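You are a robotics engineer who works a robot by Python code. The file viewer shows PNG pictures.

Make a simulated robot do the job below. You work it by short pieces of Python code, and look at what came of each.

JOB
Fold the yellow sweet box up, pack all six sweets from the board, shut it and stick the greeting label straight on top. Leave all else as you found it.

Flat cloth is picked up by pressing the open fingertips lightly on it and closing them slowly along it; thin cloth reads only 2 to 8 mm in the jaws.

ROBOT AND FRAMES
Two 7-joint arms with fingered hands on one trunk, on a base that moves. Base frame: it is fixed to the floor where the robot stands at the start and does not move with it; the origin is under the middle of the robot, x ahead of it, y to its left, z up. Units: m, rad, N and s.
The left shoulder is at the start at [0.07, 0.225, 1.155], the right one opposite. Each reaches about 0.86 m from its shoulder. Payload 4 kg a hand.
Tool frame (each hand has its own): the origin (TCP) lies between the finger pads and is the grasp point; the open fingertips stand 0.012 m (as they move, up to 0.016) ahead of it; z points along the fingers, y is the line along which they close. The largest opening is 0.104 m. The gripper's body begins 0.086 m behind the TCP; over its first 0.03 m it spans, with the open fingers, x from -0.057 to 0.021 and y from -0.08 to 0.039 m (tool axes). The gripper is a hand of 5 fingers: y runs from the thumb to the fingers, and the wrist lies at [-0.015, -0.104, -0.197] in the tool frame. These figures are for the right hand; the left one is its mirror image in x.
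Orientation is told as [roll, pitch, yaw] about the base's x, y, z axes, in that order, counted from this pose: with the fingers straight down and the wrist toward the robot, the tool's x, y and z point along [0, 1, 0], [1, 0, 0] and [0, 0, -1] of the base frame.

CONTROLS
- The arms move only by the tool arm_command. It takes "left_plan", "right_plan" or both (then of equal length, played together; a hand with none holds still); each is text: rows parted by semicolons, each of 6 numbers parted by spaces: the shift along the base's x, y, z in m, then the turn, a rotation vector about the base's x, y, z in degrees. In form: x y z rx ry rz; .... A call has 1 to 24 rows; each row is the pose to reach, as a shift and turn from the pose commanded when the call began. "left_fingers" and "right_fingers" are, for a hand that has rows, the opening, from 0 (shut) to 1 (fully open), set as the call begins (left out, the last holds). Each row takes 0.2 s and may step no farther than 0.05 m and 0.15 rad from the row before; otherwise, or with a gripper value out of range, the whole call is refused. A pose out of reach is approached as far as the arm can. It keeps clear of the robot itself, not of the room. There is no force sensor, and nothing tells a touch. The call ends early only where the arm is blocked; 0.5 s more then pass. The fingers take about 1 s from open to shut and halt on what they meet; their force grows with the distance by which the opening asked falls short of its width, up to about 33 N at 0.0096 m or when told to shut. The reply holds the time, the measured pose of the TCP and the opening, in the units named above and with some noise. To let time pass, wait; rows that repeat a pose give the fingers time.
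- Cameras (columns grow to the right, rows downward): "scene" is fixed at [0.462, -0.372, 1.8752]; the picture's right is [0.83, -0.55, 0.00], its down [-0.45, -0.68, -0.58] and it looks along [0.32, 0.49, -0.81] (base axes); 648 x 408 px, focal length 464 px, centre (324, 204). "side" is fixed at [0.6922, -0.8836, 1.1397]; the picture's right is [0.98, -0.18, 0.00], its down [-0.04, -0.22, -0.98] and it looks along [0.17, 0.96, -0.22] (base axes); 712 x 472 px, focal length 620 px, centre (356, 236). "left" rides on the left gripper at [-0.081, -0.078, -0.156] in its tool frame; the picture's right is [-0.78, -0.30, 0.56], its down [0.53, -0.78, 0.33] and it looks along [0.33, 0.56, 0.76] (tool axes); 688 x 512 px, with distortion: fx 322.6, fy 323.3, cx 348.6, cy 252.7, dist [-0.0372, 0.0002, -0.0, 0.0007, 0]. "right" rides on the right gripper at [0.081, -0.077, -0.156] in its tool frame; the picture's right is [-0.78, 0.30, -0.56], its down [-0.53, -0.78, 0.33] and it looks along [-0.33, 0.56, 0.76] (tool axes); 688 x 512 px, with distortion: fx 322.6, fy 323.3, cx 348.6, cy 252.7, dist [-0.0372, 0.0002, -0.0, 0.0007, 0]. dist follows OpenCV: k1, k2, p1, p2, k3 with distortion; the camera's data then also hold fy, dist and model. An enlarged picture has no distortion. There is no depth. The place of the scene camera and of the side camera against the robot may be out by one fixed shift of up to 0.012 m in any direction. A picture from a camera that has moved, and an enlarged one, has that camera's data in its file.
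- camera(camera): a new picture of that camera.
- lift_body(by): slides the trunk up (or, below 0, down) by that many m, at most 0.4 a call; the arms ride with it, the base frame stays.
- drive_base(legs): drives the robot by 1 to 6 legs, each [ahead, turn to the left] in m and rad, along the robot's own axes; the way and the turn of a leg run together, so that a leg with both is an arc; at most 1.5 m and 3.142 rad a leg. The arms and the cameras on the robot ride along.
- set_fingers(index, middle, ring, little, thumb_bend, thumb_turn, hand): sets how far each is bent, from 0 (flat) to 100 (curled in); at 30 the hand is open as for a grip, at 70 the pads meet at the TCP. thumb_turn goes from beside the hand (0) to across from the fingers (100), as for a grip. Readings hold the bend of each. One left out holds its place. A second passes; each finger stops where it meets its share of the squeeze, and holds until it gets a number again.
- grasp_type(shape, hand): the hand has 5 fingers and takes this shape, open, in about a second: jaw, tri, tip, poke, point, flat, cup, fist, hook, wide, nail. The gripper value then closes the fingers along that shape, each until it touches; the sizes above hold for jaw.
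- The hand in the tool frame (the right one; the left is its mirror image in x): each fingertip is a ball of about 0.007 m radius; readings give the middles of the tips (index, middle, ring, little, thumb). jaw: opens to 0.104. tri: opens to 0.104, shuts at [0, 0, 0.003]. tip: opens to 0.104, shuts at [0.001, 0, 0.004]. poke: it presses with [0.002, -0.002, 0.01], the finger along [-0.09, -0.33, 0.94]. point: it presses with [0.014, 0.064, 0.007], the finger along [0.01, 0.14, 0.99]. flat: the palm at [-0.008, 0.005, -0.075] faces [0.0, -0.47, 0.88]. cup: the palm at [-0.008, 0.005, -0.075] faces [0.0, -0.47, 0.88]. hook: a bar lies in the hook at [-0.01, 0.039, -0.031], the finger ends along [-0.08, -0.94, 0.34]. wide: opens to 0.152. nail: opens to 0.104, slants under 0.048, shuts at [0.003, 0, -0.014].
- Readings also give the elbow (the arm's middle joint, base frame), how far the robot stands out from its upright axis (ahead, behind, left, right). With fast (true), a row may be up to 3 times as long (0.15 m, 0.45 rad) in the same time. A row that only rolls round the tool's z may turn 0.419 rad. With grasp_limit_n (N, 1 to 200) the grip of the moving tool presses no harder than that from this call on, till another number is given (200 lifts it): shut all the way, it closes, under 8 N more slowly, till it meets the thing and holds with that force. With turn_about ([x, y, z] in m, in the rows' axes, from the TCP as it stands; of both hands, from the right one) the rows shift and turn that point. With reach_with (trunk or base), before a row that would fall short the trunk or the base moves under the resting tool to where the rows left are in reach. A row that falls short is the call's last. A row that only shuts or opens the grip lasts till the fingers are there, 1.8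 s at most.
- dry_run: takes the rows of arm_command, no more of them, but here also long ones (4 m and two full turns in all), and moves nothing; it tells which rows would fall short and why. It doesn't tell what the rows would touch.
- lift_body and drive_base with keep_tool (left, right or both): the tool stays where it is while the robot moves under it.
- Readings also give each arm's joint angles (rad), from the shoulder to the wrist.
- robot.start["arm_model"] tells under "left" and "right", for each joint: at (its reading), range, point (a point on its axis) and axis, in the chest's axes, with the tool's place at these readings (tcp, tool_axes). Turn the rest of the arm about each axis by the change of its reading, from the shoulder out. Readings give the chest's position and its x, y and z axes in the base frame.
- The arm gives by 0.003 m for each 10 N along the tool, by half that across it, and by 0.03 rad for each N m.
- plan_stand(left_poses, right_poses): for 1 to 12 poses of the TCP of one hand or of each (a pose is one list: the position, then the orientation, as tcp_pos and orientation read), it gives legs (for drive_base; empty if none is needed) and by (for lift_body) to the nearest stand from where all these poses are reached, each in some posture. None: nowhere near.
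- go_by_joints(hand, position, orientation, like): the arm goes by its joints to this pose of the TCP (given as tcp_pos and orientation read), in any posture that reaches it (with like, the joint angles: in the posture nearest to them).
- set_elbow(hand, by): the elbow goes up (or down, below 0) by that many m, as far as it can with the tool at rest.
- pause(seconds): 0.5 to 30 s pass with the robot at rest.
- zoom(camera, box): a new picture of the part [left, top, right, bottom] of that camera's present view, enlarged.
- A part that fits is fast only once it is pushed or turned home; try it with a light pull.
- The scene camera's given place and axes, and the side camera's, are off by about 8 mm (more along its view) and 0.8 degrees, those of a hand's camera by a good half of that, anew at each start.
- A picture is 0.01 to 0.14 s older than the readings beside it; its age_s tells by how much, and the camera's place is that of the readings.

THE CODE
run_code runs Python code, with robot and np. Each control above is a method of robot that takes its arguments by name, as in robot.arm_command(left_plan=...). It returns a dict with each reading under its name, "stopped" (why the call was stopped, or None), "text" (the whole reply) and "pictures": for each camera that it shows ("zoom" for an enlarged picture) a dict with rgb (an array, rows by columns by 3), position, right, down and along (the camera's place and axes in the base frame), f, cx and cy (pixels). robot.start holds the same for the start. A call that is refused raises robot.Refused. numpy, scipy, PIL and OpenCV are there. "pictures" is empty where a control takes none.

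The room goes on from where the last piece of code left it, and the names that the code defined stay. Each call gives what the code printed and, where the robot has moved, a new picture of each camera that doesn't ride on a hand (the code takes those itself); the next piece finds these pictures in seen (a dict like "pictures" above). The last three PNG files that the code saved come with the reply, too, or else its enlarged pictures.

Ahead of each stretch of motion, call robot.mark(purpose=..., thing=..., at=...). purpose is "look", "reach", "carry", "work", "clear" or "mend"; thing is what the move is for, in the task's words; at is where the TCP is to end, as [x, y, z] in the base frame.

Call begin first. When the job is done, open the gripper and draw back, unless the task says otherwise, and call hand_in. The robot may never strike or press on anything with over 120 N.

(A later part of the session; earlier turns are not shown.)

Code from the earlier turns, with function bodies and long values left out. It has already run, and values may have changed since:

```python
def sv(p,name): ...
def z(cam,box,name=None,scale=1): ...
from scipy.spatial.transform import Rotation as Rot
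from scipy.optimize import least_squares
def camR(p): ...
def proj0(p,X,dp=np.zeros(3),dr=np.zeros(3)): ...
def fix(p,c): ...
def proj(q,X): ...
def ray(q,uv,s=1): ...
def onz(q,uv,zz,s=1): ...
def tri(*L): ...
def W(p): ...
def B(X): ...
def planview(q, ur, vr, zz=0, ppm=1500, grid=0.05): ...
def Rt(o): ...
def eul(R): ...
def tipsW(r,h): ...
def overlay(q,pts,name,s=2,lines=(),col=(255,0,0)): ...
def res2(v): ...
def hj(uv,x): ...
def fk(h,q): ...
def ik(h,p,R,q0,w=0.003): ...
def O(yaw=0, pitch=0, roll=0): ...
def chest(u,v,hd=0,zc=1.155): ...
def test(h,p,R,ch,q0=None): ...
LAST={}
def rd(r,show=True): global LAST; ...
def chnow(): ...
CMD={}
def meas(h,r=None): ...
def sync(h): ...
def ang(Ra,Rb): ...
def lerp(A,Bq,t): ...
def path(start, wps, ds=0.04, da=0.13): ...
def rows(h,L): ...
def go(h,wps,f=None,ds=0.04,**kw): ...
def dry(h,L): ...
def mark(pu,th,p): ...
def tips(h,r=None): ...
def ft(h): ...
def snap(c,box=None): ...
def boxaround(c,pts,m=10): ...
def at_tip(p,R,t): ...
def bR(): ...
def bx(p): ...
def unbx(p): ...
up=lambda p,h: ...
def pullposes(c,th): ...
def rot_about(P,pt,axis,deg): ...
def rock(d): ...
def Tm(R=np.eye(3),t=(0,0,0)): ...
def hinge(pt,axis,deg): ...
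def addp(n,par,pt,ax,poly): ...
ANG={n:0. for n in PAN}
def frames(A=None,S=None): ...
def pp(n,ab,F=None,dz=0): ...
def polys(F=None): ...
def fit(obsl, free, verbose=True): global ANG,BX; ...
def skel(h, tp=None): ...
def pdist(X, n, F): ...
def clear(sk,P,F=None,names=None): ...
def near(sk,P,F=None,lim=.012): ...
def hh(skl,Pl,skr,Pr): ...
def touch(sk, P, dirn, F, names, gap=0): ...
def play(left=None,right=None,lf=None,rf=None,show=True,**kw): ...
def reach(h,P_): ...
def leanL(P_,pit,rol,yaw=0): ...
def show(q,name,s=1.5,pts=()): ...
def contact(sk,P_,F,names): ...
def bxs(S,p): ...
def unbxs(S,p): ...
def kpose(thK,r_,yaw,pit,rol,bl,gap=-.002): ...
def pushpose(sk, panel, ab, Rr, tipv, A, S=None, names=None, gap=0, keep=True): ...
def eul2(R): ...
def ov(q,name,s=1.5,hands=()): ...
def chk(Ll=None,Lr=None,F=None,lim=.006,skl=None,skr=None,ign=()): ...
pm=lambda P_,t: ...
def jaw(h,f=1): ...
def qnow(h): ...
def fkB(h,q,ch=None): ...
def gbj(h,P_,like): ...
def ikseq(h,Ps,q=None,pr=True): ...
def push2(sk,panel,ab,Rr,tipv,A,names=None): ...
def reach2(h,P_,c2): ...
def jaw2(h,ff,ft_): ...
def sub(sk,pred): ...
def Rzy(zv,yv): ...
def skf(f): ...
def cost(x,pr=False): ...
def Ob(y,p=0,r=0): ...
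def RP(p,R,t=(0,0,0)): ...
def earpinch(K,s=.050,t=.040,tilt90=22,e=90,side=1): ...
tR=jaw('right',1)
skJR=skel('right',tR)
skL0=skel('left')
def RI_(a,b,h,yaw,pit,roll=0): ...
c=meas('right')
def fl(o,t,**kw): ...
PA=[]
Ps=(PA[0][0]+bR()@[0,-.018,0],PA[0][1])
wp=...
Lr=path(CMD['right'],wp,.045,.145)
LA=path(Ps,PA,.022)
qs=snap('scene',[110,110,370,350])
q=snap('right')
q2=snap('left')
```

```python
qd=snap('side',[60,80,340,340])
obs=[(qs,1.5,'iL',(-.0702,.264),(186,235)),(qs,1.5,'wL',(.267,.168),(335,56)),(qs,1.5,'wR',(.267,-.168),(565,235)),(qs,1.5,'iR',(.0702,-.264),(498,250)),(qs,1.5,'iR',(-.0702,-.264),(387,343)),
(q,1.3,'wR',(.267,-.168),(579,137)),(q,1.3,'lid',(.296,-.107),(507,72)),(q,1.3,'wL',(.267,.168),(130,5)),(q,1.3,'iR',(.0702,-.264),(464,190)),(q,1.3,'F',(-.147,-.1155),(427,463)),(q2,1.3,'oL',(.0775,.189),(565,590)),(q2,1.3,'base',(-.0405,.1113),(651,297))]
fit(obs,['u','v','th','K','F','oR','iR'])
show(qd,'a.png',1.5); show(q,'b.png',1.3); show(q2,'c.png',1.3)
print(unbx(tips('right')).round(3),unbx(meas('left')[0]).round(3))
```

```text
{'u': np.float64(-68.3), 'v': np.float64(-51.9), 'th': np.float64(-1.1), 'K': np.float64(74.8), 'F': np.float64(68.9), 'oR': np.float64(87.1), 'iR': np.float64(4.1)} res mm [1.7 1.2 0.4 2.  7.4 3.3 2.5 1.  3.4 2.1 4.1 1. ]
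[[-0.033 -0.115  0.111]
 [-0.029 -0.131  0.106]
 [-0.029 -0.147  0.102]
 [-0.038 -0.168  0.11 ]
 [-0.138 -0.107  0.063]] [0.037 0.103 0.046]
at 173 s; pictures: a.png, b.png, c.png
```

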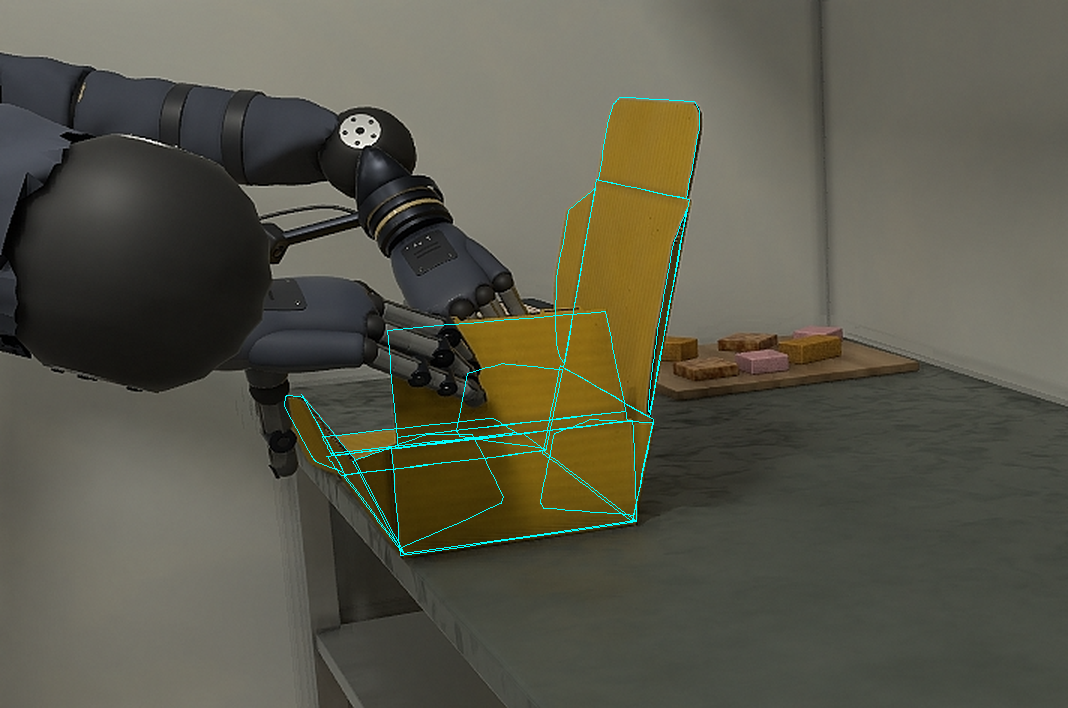

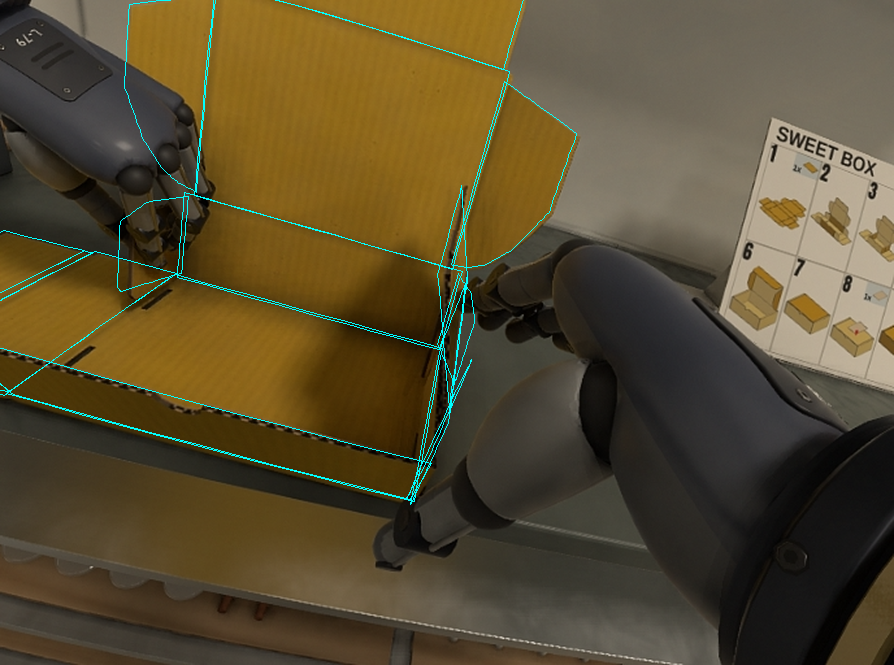

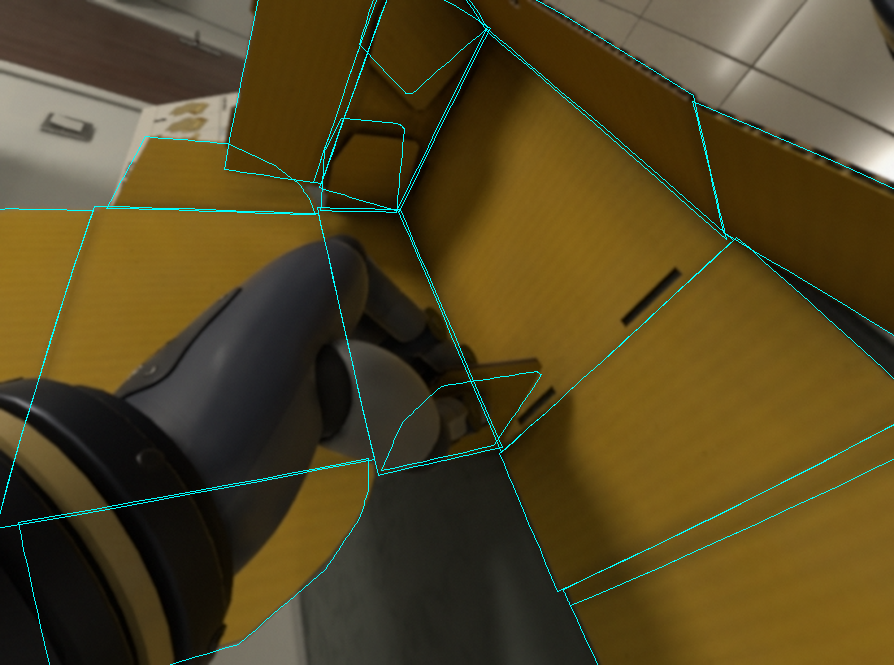

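```python
ANG.update(bR=11,iR=11,eKL=103,eFR=88,eKR=88)
def two(pi,pt,ti,tt,roll):
    # pose with the index tip at pi and the thumb on the line to pt (box coordinates)
    pi=np.array(pi,float); d=np.array(pt,float)-pi; d/=np.linalg.norm(d); v=(np.array(tt)-ti); v=v/np.linalg.norm(v)
    s=least_squares(lambda x:O(x[0],x[1],roll)@v-d,[np.degrees(np.arctan2(-d[1],-d[0])),np.degrees(np.arcsin(-d[2]))])
    return RP(pi,Ob(s.x[0],s.x[1],roll),ti),s.x.round(1)
tC=tR.copy(); tC[4]=[0,-.017,.005]; skC=skel('right',tC)
TH_=[-.0885,-.098,.057]
PB0,e0=two([-.033,-.110,.109],TH_,tC[0],tC[4],22); print(e0,unbx(pm(PB0,tC[4])).round(3),unbx(pm(PB0,tR[4])).round(3),near(skJR,PB0,lim=.015),reach('right',PB0))
HK=bx([.076,0,-.0015]); AX=bR()@[0,-1,0]; P0=CMD['left']
Ll=[rot_about(P0,HK,AX,d) for d in (5,10,15,18)]; Ll+=[(Ll[-1][0]-[0,0,d],Ll[-1][1]) for d in (.006,.012,.016)]
Lr=[CMD['right']]*2+path(CMD['right'],[PB0],.02,.07)
A=fl(88,28,K=92,F=70); print(near(skL0,Ll[3],frames(A),.015),hh(skL0,Ll[3],skJR,PB0),unbx(Ll[3][0]).round(3)); _=ikseq('right',[PB0])
mark('work','back and front wall of the sweet box',PB0[0])
r=play(left=Ll,right=Lr)
ANG.update(K=92); qs=snap('scene',[110,110,370,350]); q=snap('right'); q2=snap('left'); show(qs,'a.png',1.5); show(q,'b.png',1.3); show(q2,'c.png',1.3)
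```

```text
[-17.1  39.5] [-0.088 -0.098  0.057] [-0.122 -0.089  0.032] {'iR': (-0.0079, 'idx3')} 0.39
{'eKL': (-0.0084, 'idx3')} (0.162, 'palm', 'idx3') [0.021 0.104 0.034]
   [ 1.19  0.2  -1.86  1.96 -0.25 -1.82  2.1 ] 0.0 [-0.29 -0.47  0.2 ] 0.39
t 175.3 stopped: None chest [-0.665 -0.201  0.333]
  left [-0.0412  0.0517  0.0324] ypr [-94.2  -1.3  43.4] w 0.0 q [ 1.16  1.05 -1.46  1.58  1.98 -0.51 -1.78] el [-0.42  0.3   0.26]
  right [-0.154  -0.1546  0.0736] ypr [-18.5  39.6  22.4] w 0.1032 q [ 1.18  0.2  -1.85  1.96 -0.26 -1.83  2.09] el [-0.29 -0.47  0.2 ]
  err left [ 0.0046 -0.0003  0.0141] [-0.1 -1.5  0.7]
  err right [-0.0049 -0.0013  0.0017] [ 0.3 -0.2 -0.1]
at 175 s; pictures: scene, side, a.png, b.png, c.png
```

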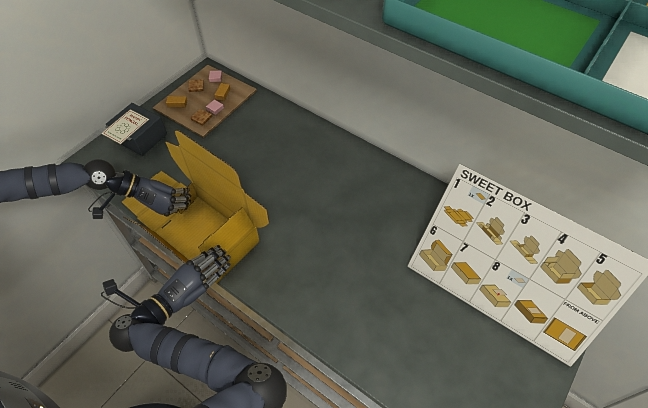

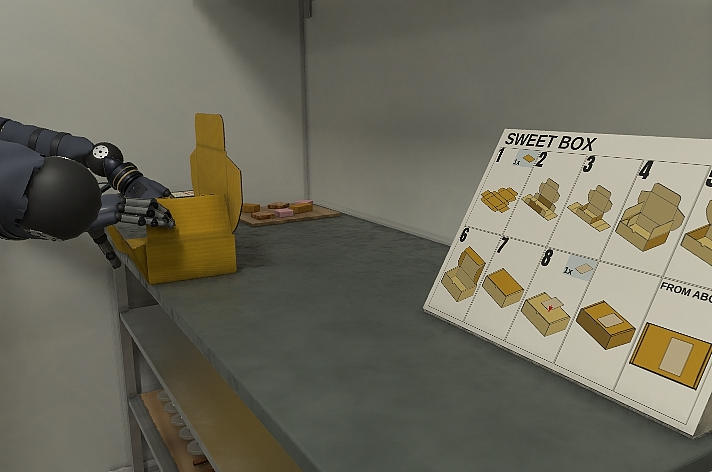

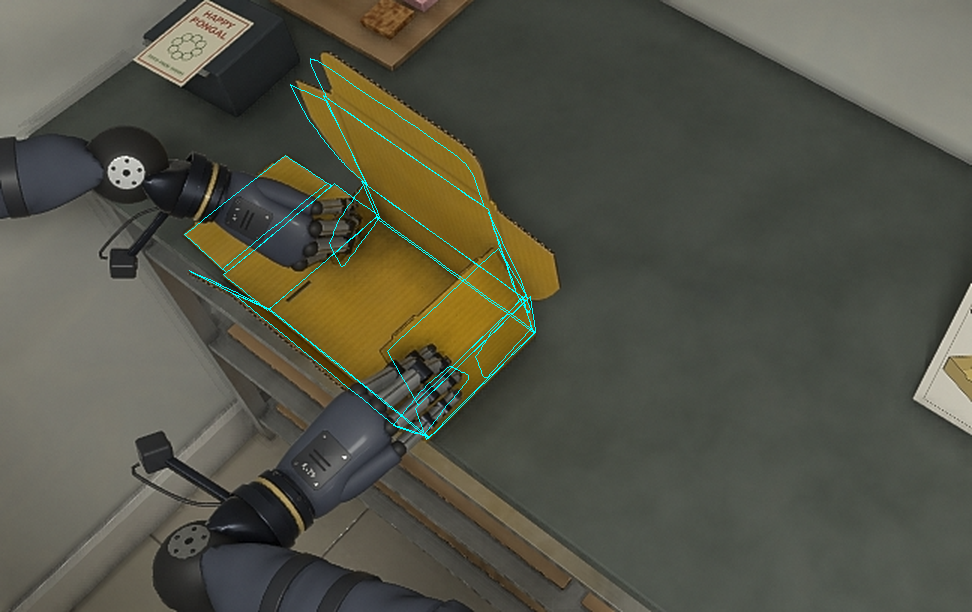

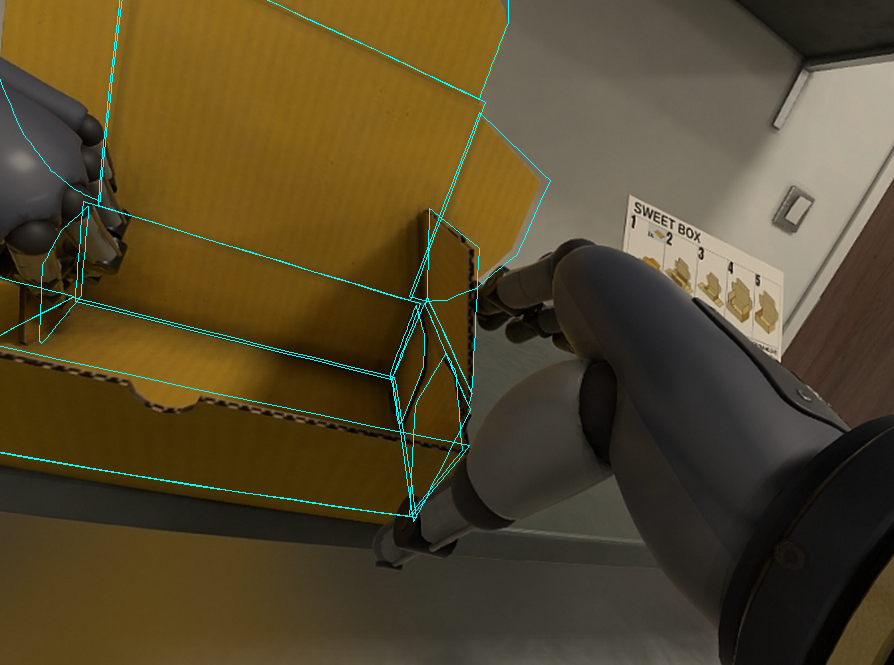

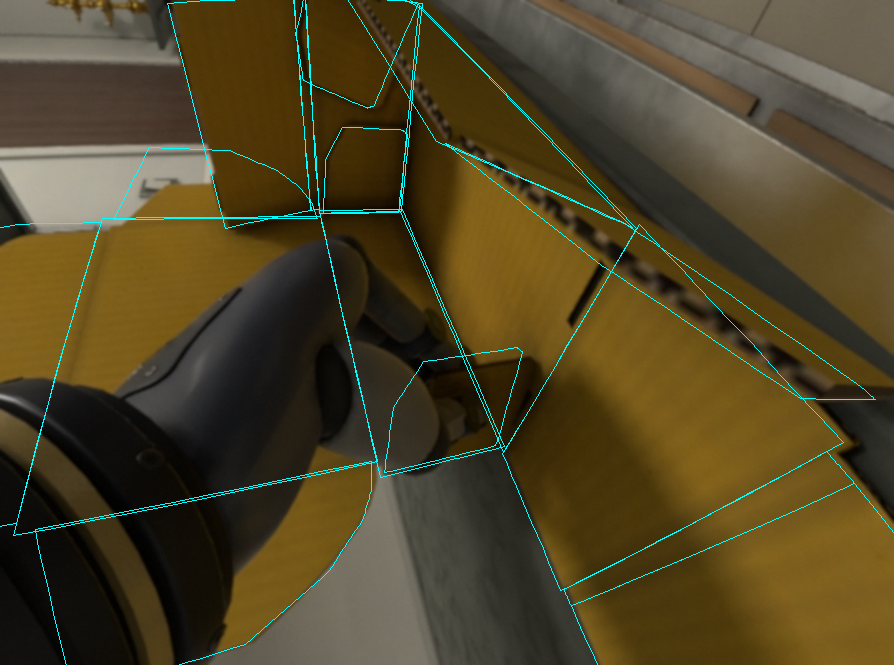

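```python
r=robot.set_fingers(thumb_bend=62,hand='right'); rd(r); ft('right'); print(unbx(tips('right')).round(3))
ANG.update(F=85,wR=0,lid=-2,oR=90,bR=13,iR=13); qs=snap('scene',[110,110,370,350]); q=snap('right'); q2=snap('left'); show(qs,'a.png',1.5); show(q,'b.png',1.3); show(q2,'c.png',1.3)
```

```text
t 176.6 stopped: None chest [-0.666 -0.201  0.332]
  left [-0.0411  0.0515  0.0324] ypr [-94.3  -1.4  43.4] w 0.0 q [ 1.17  1.05 -1.46  1.58  1.97 -0.51 -1.78] el [-0.42  0.3   0.26]
  right [-0.1531 -0.1549  0.0743] ypr [-18.5  39.6  22.4] w 0.0477 q [ 1.18  0.2  -1.85  1.96 -0.26 -1.83  2.09] el [-0.29 -0.47  0.2 ]
right fingers [31.0, 30.0, 30.0, 30.0, 62.0, 97.0] [[0.0068, 0.0568, 0.0033], [-0.0116, 0.0586, 0.0036], [-0.0283, 0.0591, 0.0005], [-0.0436, 0.057, -0.0185], [0.0078, -0.0058, -0.0005]]
[[-0.039 -0.111  0.11 ]
 [-0.038 -0.129  0.106]
 [-0.04  -0.145  0.103]
 [-0.055 -0.163  0.111]
 [-0.087 -0.096  0.073]]
at 177 s; pictures: scene, side, a.png, b.png, c.png
```

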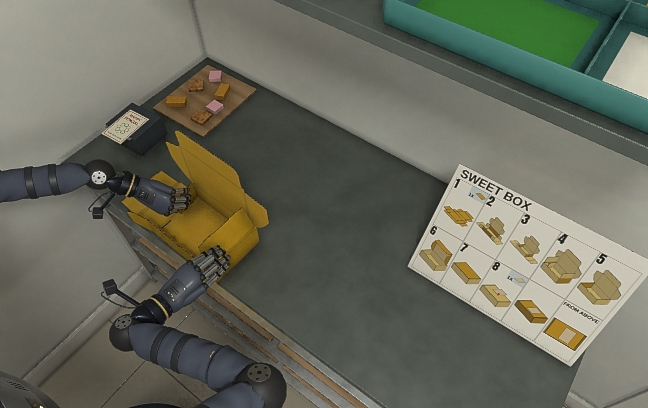

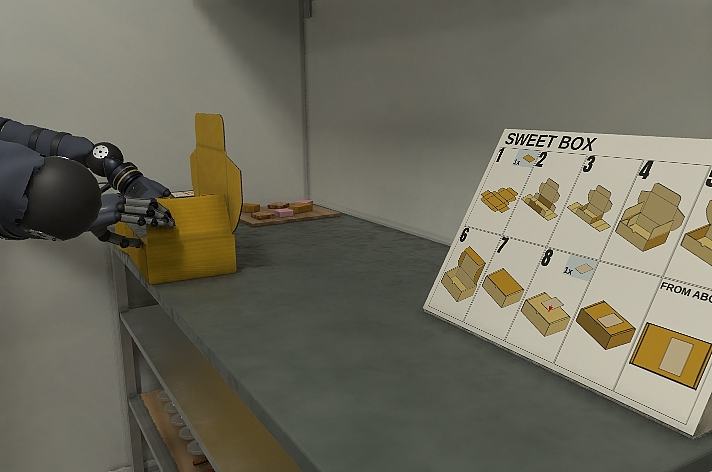

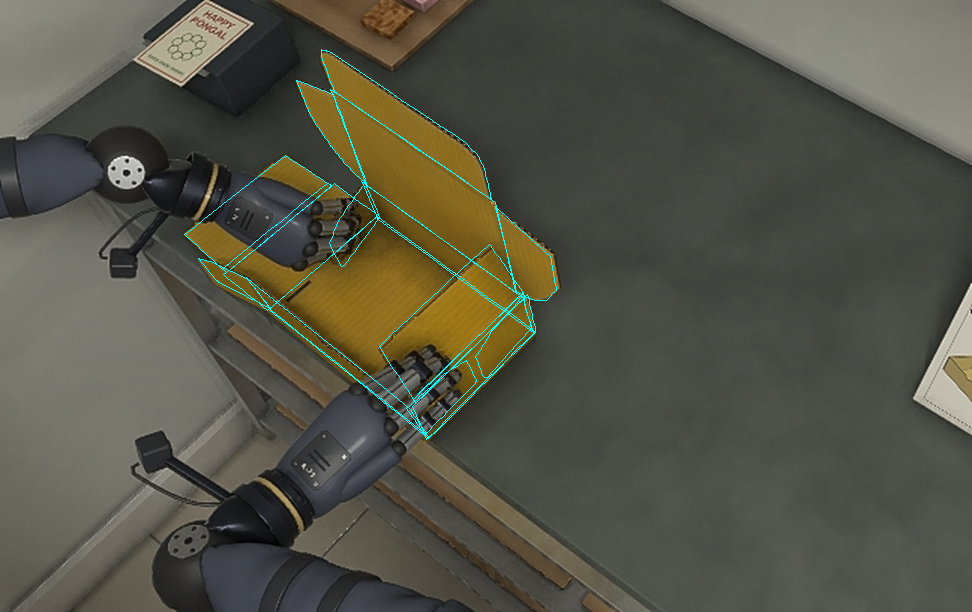

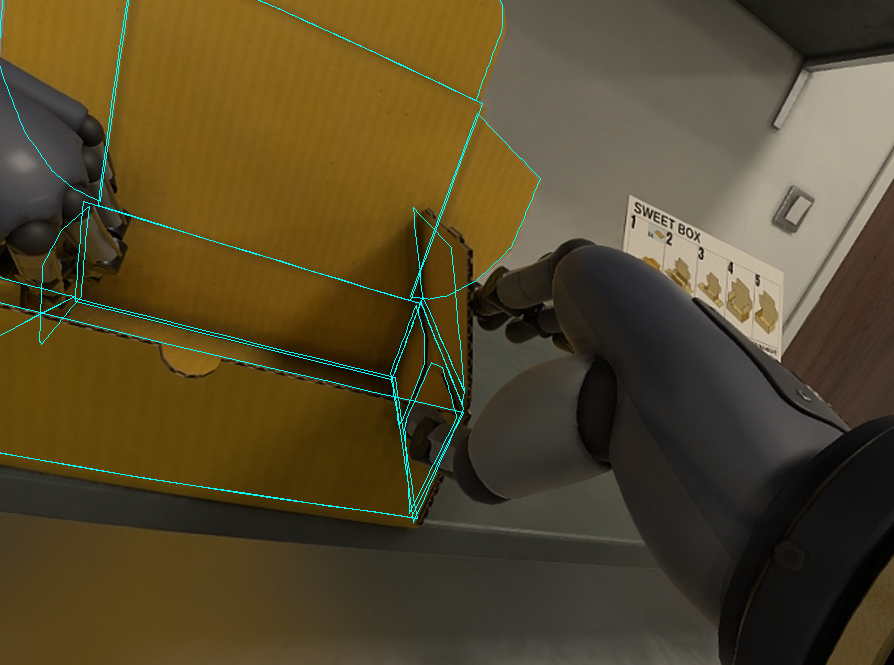

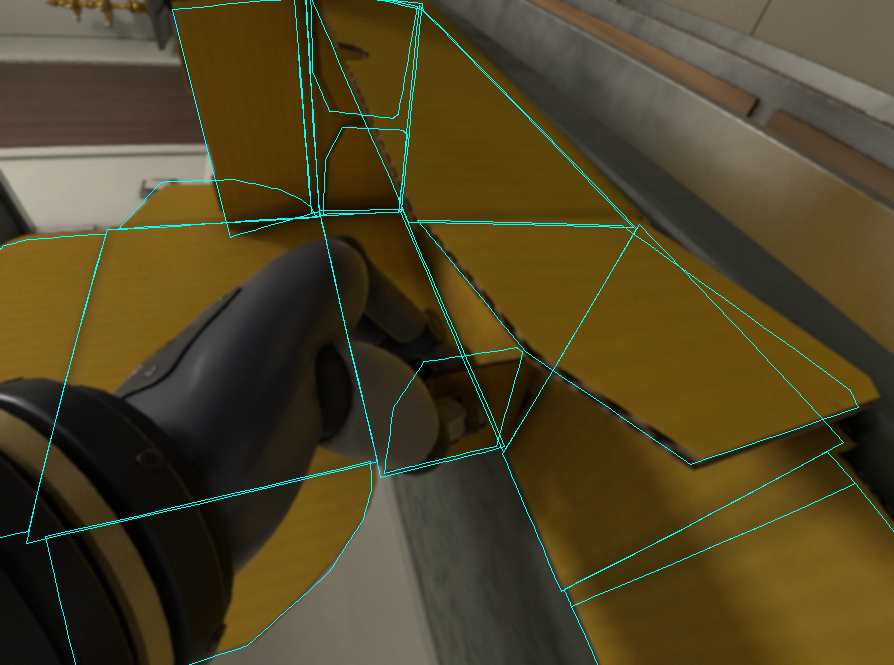

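```python
tC=np.array(LAST['right_fingertips']); skC=skel('right',tC); span=np.linalg.norm(tC[0]-tC[4]); print(span)
PB=[]
for (b_,h_),(tb,th_),roll,t in [((-.100,.107),(-.096,.063),22,40),((-.087,.103),(-.095,.060),18,55),((-.075,.094),(-.094,.057),10,73),((-.069,.0815),(-.093,.055),0,93)]:
    ta=-.0865; a_=ta+np.sqrt(span**2-(b_-tb)**2-(h_-th_)**2)
    P_,e=two([a_,b_,h_],[ta,tb,th_],tC[0],tC[4],roll); PB.append(P_)
    # first inner angle that is free of the hand
    for tt in np.arange(20,120,1.):
        F=frames(fl(90,tt,F=88)); 
        if clear(skC,P_,F,['iR'])['iR'][0]>0: break
    X,tag,pn=contact(skC,P_,F,['iR']); print(e,'theta',tt,tag,((X-F['iR'][:3,3])@F['iR'][:3,:3]).round(3),near(skC,P_,F,.006),reach('right',P_),hh(skL0,meas('left'),skC,P_))
_=ikseq('right',PB)
```

```text
0.06272320144890565
[-5.8 48.1] theta 42.0 idx3 [-0.042 -0.229 -0.011] {'F': (-0.0011, 'th2'), 'iR': (0.0006, 'idx3')} 0.388 (0.152, 'palm', 'idx3')
[ 9.8 46.9] theta 59.0 idx3 [-0.042 -0.234 -0.011] {'F': (-0.001, 'th2'), 'iR': (0.0006, 'idx3')} 0.379 (0.138, 'palm', 'idx3')
[22.4 39.7] theta 76.0 idx3 [-0.04  -0.238 -0.01 ] {'F': (-0.0008, 'th2'), 'iR': (0.0004, 'idx3')} 0.373 (0.126, 'palm', 'idx3')
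[26.  28.5] theta 93.0 mid3 [-0.025 -0.224 -0.011] {'F': (-0.0008, 'th2'), 'iR': (0.0006, 'mid3')} 0.374 (0.121, 'palm', 'idx3')
   [ 1.22  0.28 -2.01  1.97 -0.47 -1.65  2.15] 0.0 [-0.3  -0.5   0.21] 0.388
   [ 1.32  0.38 -2.08  2.01 -0.5  -1.37  2.19] 0.0 [-0.3  -0.53  0.25] 0.379
   [ 1.44  0.41 -2.11  2.03 -0.34 -1.17  2.12] 0.0 [-0.29 -0.54  0.28] 0.373
   [ 1.58  0.31 -2.1   2.02  0.06 -1.18  1.93] 0.0 [-0.28 -0.51  0.33] 0.374
at 177 s; pictures: none, as the robot has not moved
```

```python
off=np.array([.003,.001,-.001])
mark('work','right inner wall of the sweet box',PB[-1][0])
r=play(right=path(CMD['right'],[(P_[0]+off,P_[1]) for P_ in PB],.012,.11)); ft('right'); print(unbx(tips('right')).round(3))
ANG.update(fl(90,92,F=87)); qs=snap('scene',[150,170,310,310]); q=snap('right'); qd=snap('side',[100,160,260,300]); show(qs,'a.png',1.5); show(q,'b.png',1.3); show(qd,'c.png',1.3)
```

```text
t 179.3 stopped: None chest [-0.666 -0.201  0.332]
  left [-0.0429  0.0516  0.0321] ypr [-94.4  -1.2  43.4] w 0.0 q [ 1.16  1.05 -1.46  1.58  1.97 -0.5  -1.78] el [-0.42  0.3   0.26]
  right [-0.1503 -0.1465  0.0596] ypr [24.4 29.   0.4] w 0.0597 q [ 1.57  0.32 -2.09  2.03  0.04 -1.19  1.93] el [-0.28 -0.51  0.32]
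  err right [-0.0049  0.0005  0.0032] [ 0.6 -0.4 -0.3]
right fingers [32.0, 30.0, 30.0, 30.0, 46.0, 98.0] [[0.006, 0.0551, 0.0043], [-0.0116, 0.0586, 0.0036], [-0.0283, 0.0591, 0.0005], [-0.0436, 0.057, -0.0185], [0.0062, -0.02, 0.0037]]
[[-0.037 -0.069  0.083]
 [-0.027 -0.084  0.085]
 [-0.021 -0.099  0.088]
 [-0.024 -0.118  0.103]
 [-0.097 -0.097  0.047]]
at 179 s; pictures: scene, side, a.png, b.png, c.png
```

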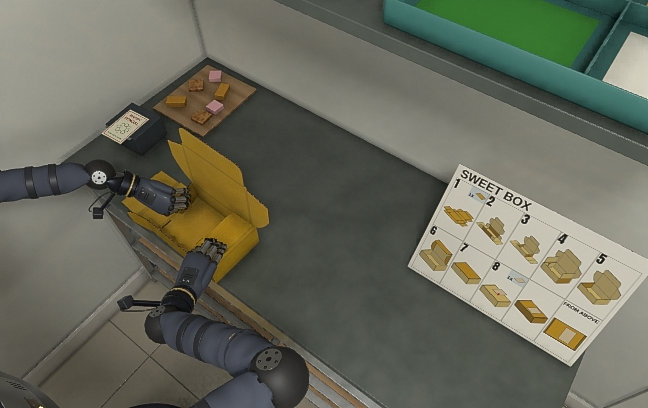

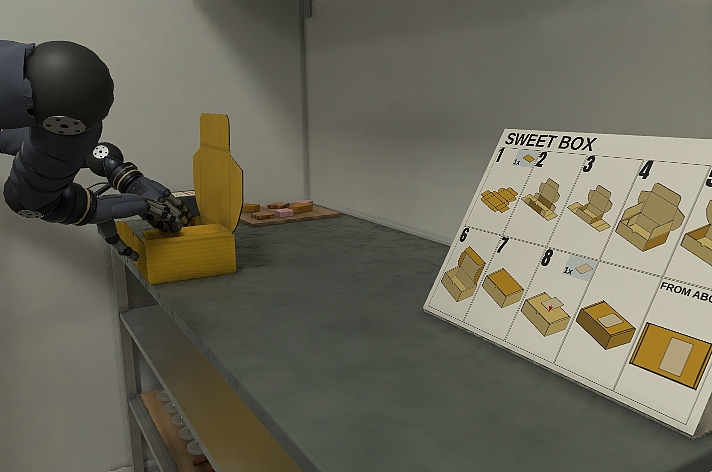

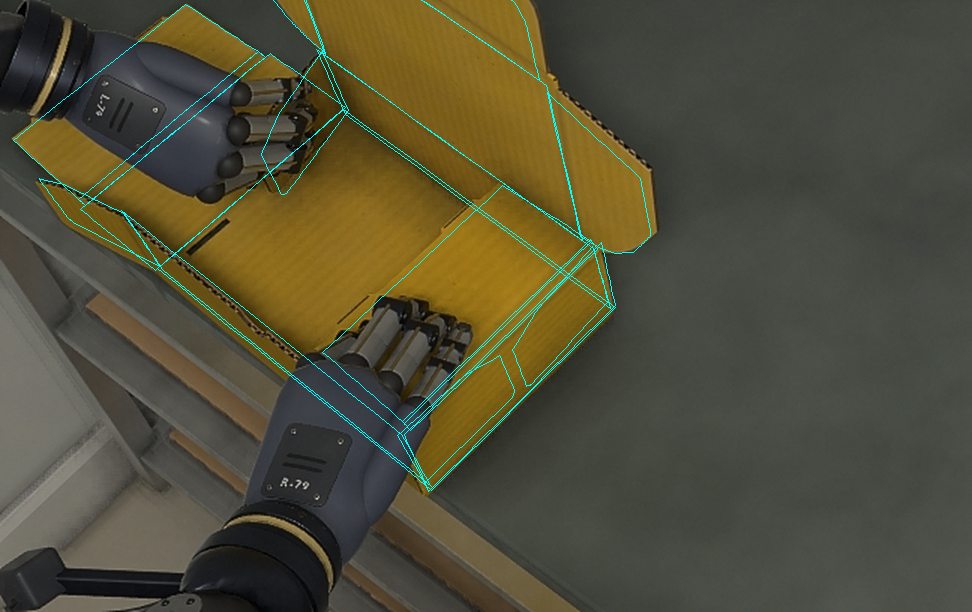

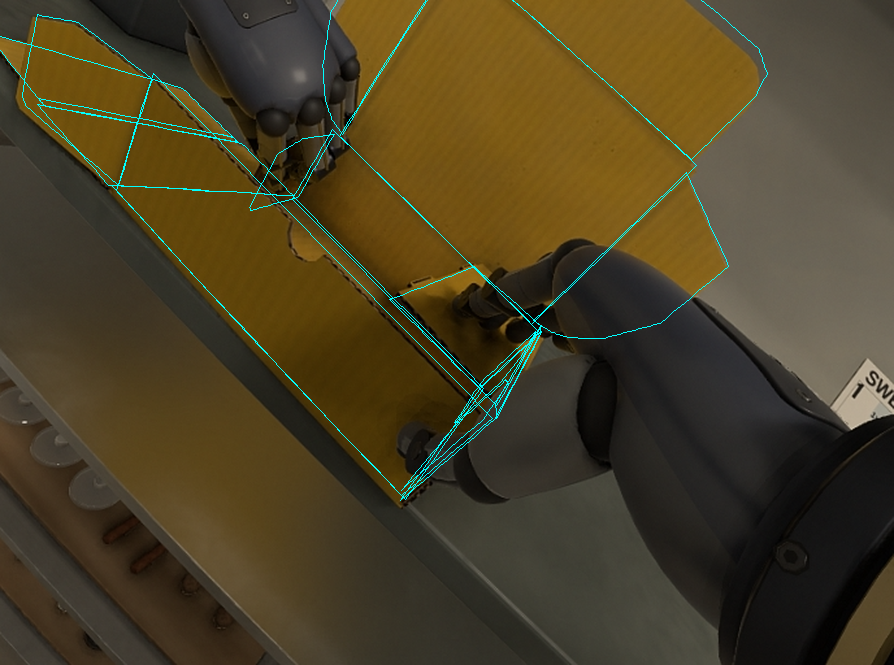

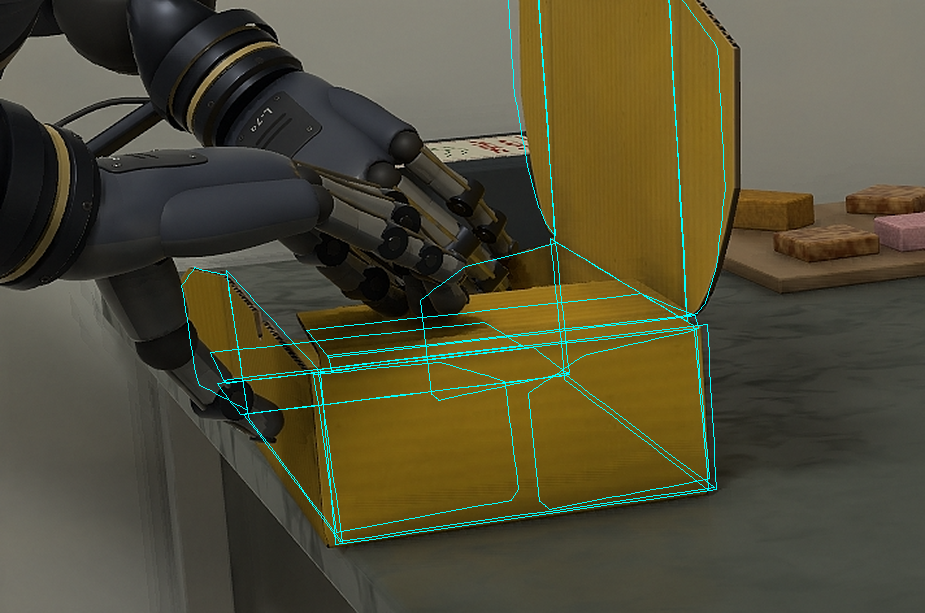

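```python
fit([(qd,1.3,'oR',(.0775,-.118),(711,491)),(qd,1.3,'oR',(-.0775,-.118),(334,545)),(qs,1.5,'iR',(.0702,-.264),(494,179)),(qs,1.5,'iL',(-.0702,.264),(12,139)),(qs,1.5,'oR',(.0775,-.118),(614,310)),(qd,1.3,'iR',(-.0702,-.264),(297,314)),(qs,1.5,'F',(-.147,.1155),(118,212)),(qd,1.3,'oR',(-.0775,-.189),(316,373))],['u','v','th','F','iR','oR'])
q2=snap('left',[200,0,420,200]); show(q2,'c.png',1.3)
PR=[]
for (a_,b_,h_),yaw,pit in [((-.024,-.082,.0815),35,27),((-.016,-.078,.0805),55,24),((-.009,-.074,.080),75,22),((-.004,-.072,.080),90,21)]:
    P_=RP([a_,b_,h_],Ob(yaw,pit),tR[1]); PR.append(P_); print(unbx(pm(P_,tR[0])).round(3),unbx(pm(P_,tR[4])).round(3),near(skJR,P_,lim=.015),reach('right',P_),hh(skL0,meas('left'),skJR,P_))
_=ikseq('right',PR)
```

```text
{'u': np.float64(-69.7), 'v': np.float64(-51.8), 'th': np.float64(-1.3), 'F': np.float64(86.1), 'iR': np.float64(37.6), 'oR': np.float64(92.8)} res mm [0.6 1.5 0.6 0.9 1.1 1.1 0.6 2.3]
[-0.034 -0.068  0.082] [-0.118 -0.134  0.029] {'bR': (0.0088, 'ring3'), 'iR': (-0.0029, 'mid3')} 0.375 (0.12, 'palm', 'idx3')
[-0.03  -0.069  0.081] [-0.088 -0.161  0.034] {'iR': (-0.0042, 'mid3')} 0.414 (0.12, 'palm', 'idx3')
[-0.026 -0.07   0.081] [-0.048 -0.178  0.037] {'iR': (-0.0049, 'mid3')} 0.481 (0.122, 'palm', 'idx3')
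[-0.021 -0.072  0.081] [-0.015 -0.184  0.039] {'iR': (-0.005, 'mid3')} 0.541 (0.123, 'palm', 'mid2')
   [ 1.62  0.39 -2.13  2.02  0.02 -0.94  1.88] 0.0 [-0.29 -0.54  0.34] 0.375
   [ 1.7   0.49 -2.18  1.87 -0.07 -0.35  1.81] 0.0001 [-0.3  -0.57  0.36] 0.414
   [ 1.67  0.49 -2.12  1.57 -0.14  0.23  1.68] 0.0001 [-0.3  -0.57  0.35] 0.481
   [ 1.61  0.39 -2.07  1.26 -0.15  0.66  1.56] 0.0001 [-0.29 -0.54  0.34] 0.541
at 179 s; pictures: c.png
```

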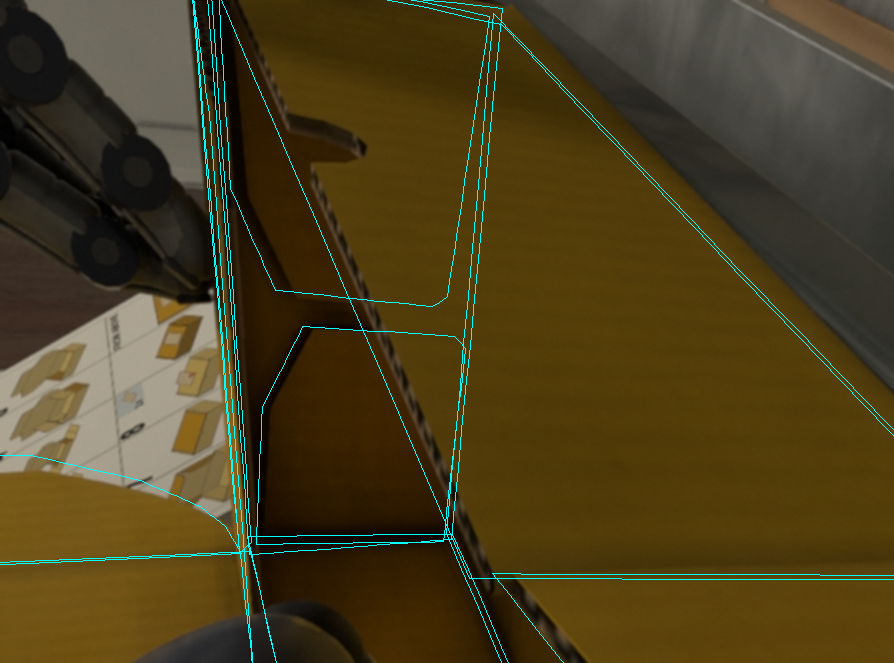

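```python
def swivel(h,q,dz):
    # same tool pose, elbow shifted in height
    ch=chnow(); (P_,pts)=fkB(h,q,ch); z0=pts[3][2]+dz
    def f(x):
        Pq,pt=fkB(h,x,ch); return np.r_[Pq[0]-P_[0],.2*Rot.from_matrix(Pq[1]@P_[1].T).as_rotvec(),.3*(pt[3][2]-z0),1e-3*(x-q)]
    return least_squares(f,q).x
PR=[]
for (a_,b_,h_),yaw,pit in [((-.024,-.082,.0815),35,22),((-.016,-.078,.081),55,10),((-.009,-.074,.0805),75,7),((-.004,-.072,.0805),90,10)]:
    P_=RP([a_,b_,h_],Ob(yaw,pit),tR[1]); PR.append(P_); print(unbx(pm(P_,tR[4])).round(3),near(skJR,P_,lim=.015))
t5=jaw('right',.5); sk5=skel('right',t5)
PC0=RP([-.004,-.066,.079],Ob(90,24),t5[1]); print(unbx(pm(PC0,t5[4])).round(3),near(sk5,PC0,lim=.012))
fine=path(CMD['right'],PR+[PC0],.02,.12)
for dz in (0,-.12):
    qq=ikseq('right',fine,swivel('right',qnow('right'),dz),pr=False); print(dz); print(np.array(qq)[::2].round(2)); print(qq[-1].round(2))
```

```text
[-0.121 -0.137  0.039] {'bR': (0.009, 'ring3'), 'iR': (-0.0029, 'mid3')}
[-0.092 -0.168  0.062] {'iR': (-0.0037, 'mid3')}
[-0.05  -0.185  0.068] {'iR': (-0.0044, 'mid3')}
[-0.015 -0.19   0.062] {'iR': (-0.0045, 'mid3')}
[-0.015 -0.128  0.053] {'eFR': (0.0018, 'th2'), 'eKR': (0.0114, 'th2'), 'oR': (0.0032, 'th2'), 'bR': (0.0083, 'th2'), 'iR': (-0.0064, 'mid3')}
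0
[[ 1.63  0.35 -2.1   2.02  0.12 -1.03  1.87]
 [ 1.75  0.38 -2.16  1.98  0.27 -0.73  1.75]
 [ 1.92  0.33 -2.3   1.87  0.44 -0.39  1.63]
 [ 2.03  0.23 -2.47  1.73  0.48 -0.02  1.59]
 [ 2.03  0.17 -2.55  1.53  0.37  0.32  1.57]
 [ 1.95  0.17 -2.52  1.37  0.31  0.54  1.48]
 [ 1.85  0.2  -2.45  1.27  0.31  0.65  1.37]
 [ 1.74  0.26 -2.32  1.24  0.35  0.66  1.25]]
[ 1.74  0.26 -2.32  1.24  0.35  0.66  1.25]
-0.12
[[ 1.2   0.47 -1.64  2.02  0.12 -1.09  1.37]
 [ 1.33  0.52 -1.68  1.98  0.4  -0.88  1.18]
 [ 1.5   0.53 -1.77  1.87  0.78 -0.67  0.89]
 [ 1.58  0.51 -1.83  1.73  1.31 -0.54  0.32]
 [ 1.48  0.48 -1.66  1.54  1.74 -0.7  -0.36]
 [ 1.39  0.44 -1.54  1.37  1.94 -0.84 -0.75]
 [ 1.31  0.41 -1.44  1.27  2.05 -0.9  -0.98]
 [ 1.21  0.4  -1.34  1.24  2.13 -0.85 -1.11]]
[ 1.21  0.4  -1.34  1.24  2.13 -0.85 -1.11]
at 179 s; pictures: none, as the robot has not moved
```

```python
rd(robot.set_elbow(hand='right',by=-.12),False)
mark('work','right inner wall of the sweet box',PC0[0])
Lr=path(CMD['right'],[(P_[0]+[.001,0,0],P_[1]) for P_ in PR],.03,.13)
r=play(right=[CMD['right']]+Lr,rf=1.0); ft('right'); print(unbx(tips('right')).round(3))
qs=snap('scene',[150,170,310,310]); qd=snap('side',[100,160,260,300]); q2=snap('left',[200,0,420,200]); show(qs,'a.png',1.3); show(qd,'b.png',1.2); show(q2,'c.png',1.1)
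```

```text
t 183.6 stopped: None chest [-0.664 -0.201  0.331]
  left [-0.0429  0.0514  0.0319] ypr [-94.3  -1.3  43.6] w 0.0 q [ 1.17  1.05 -1.46  1.58  1.97 -0.51 -1.78] el [-0.42  0.3   0.27]
  right [-0.0901 -0.1835  0.0782] ypr [88.8 10.4  0.1] w 0.0968 q [ 1.43  0.42 -1.6   1.29  2.12 -0.87 -0.95] el [-0.29 -0.54  0.29]
  err right [-0.0033 -0.0013  0.004 ] [0.4 0.1 0.1]
right jaw [30.0, 30.0, 30.0, 30.0, 33.0, 97.0] [[0.0053, 0.0583, 0.0021], [-0.0116, 0.0586, 0.0036], [-0.0279, 0.0599, 0.0008], [-0.0436, 0.057, -0.0185], [0.0001, -0.0597, 0.0015]]
[[-0.023 -0.074  0.087]
 [-0.006 -0.074  0.085]
 [ 0.01  -0.073  0.088]
 [ 0.026 -0.079  0.107]
 [-0.017 -0.191  0.066]]
at 185 s; pictures: scene, side, a.png, b.png, c.png
```

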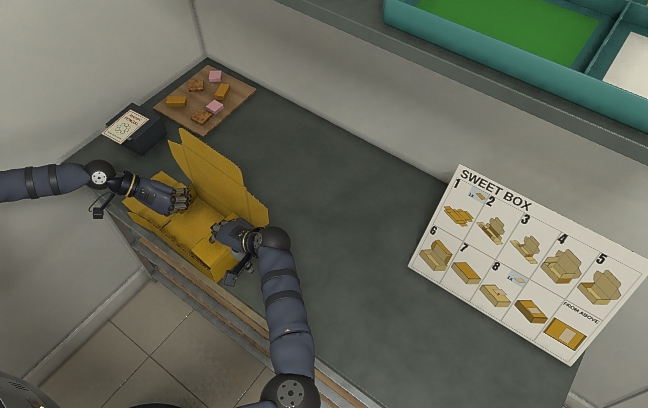

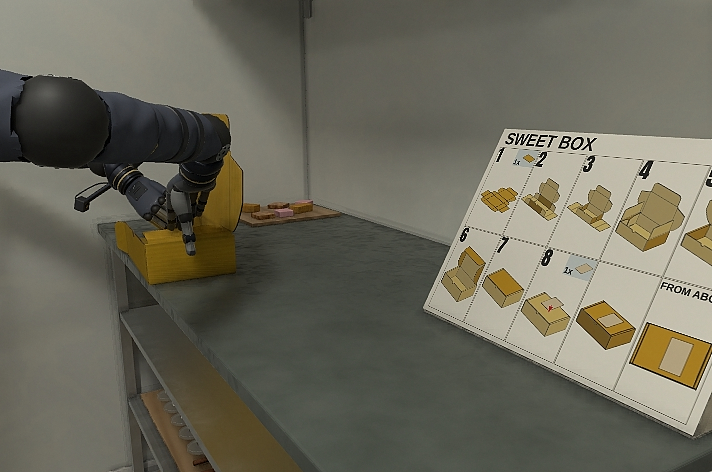

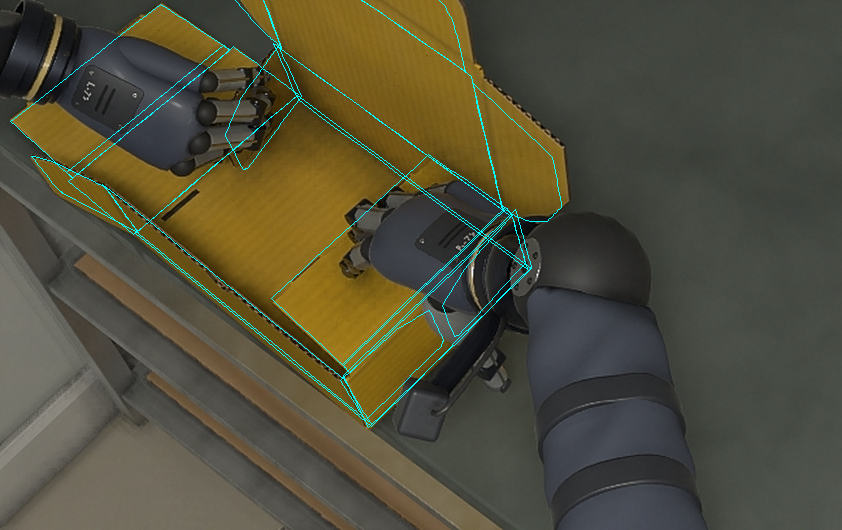

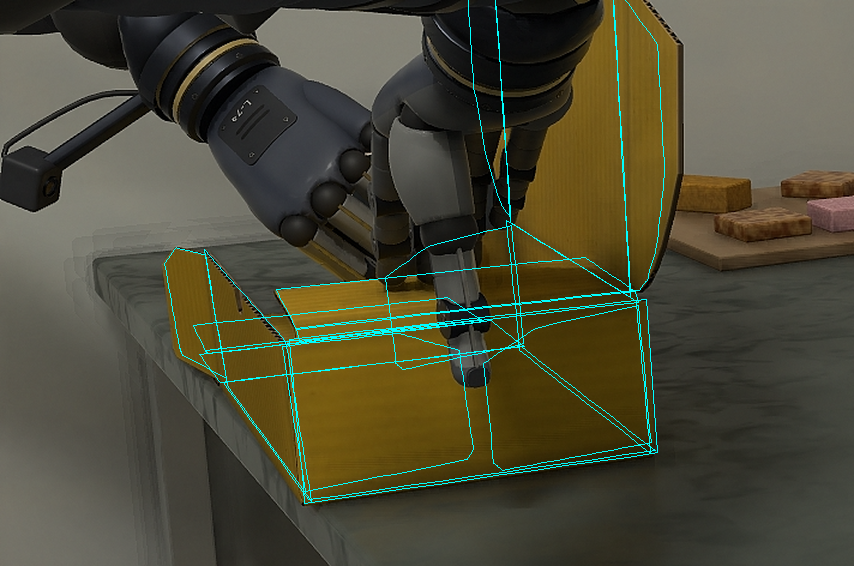

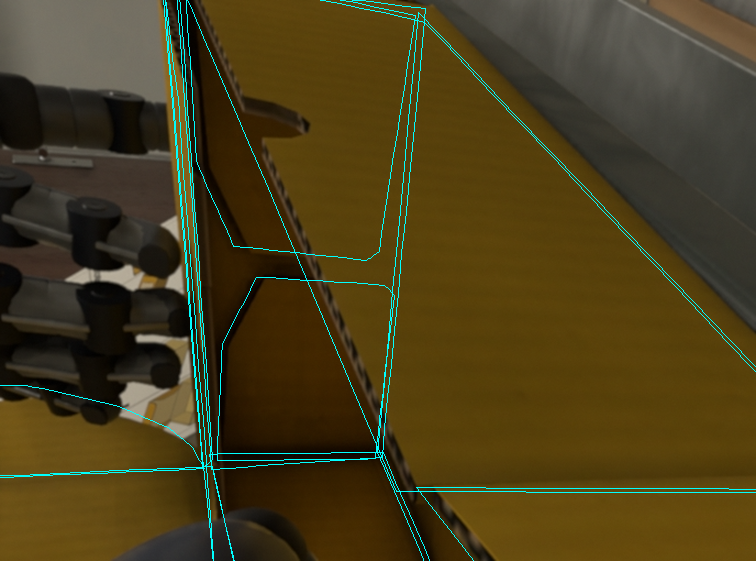

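```python
off=np.array([.003,.001,-.003])
def PM(f,b_,h_,pit,a_=-.004):
    P_=RP([a_,b_,h_],Ob(90,pit),jaw('right',f)[1]); return (P_[0]+off,P_[1])
r=play(right=path(CMD['right'],[PM(.5,-.066,.077,24)],.014,.1)+path(PM(.5,-.066,.077,24),[PM(.5,-.0625,.060,17),PM(.5,-.060,.045,6)],.01,.1),rf=.5,show=False)
print(unbx(tips('right')).round(3))
if play.ok: r=play(right=path(CMD['right'],[PM(.3,-.081,.032,0)],.012,.1),rf=.3); print(unbx(tips('right')).round(3)); ft('right')
ANG.update(fl(90,150,F=85)); qs=snap('scene',[150,170,310,310]); qd=snap('side',[100,160,260,300]); q2=snap('left',[200,0,420,200]); show(qs,'a.png',1.3); show(qd,'b.png',1.2); show(q2,'c.png',1.1)
```

```text
[[-0.023 -0.061  0.049]
 [-0.006 -0.06   0.05 ]
 [ 0.012 -0.061  0.053]
 [ 0.026 -0.06   0.066]
 [-0.017 -0.129  0.044]]
t 189.9 stopped: None chest [-0.665 -0.199  0.334]
  left [-0.0428  0.0517  0.032 ] ypr [-94.2  -1.   43.5] w 0.0 q [ 1.16  1.05 -1.46  1.58  1.98 -0.5  -1.78] el [-0.42  0.3   0.26]
  right [-0.0887 -0.155   0.038 ] ypr [88.5  0.1  0.1] w 0.0421 q [ 1.47  0.26 -1.73  1.18  2.02 -0.87 -0.83] el [-0.27 -0.49  0.3 ]
  err right [-0.0045 -0.001   0.0016] [ 0.1  0.1 -0.2]
[[-0.022 -0.074  0.034]
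 [-0.006 -0.074  0.035]
 [ 0.011 -0.077  0.038]
 [ 0.027 -0.077  0.05 ]
 [-0.016 -0.129  0.036]]
right jaw [53.0, 53.0, 56.0, 57.0, 55.0, 100.0] [[0.006, 0.03, 0.0044], [-0.0107, 0.0293, 0.0032], [-0.0274, 0.0264, -0.0001], [-0.0432, 0.0272, -0.0116], [-0.0005, -0.0252, 0.0017]]
at 191 s; pictures: scene, side, a.png, b.png, c.png
```

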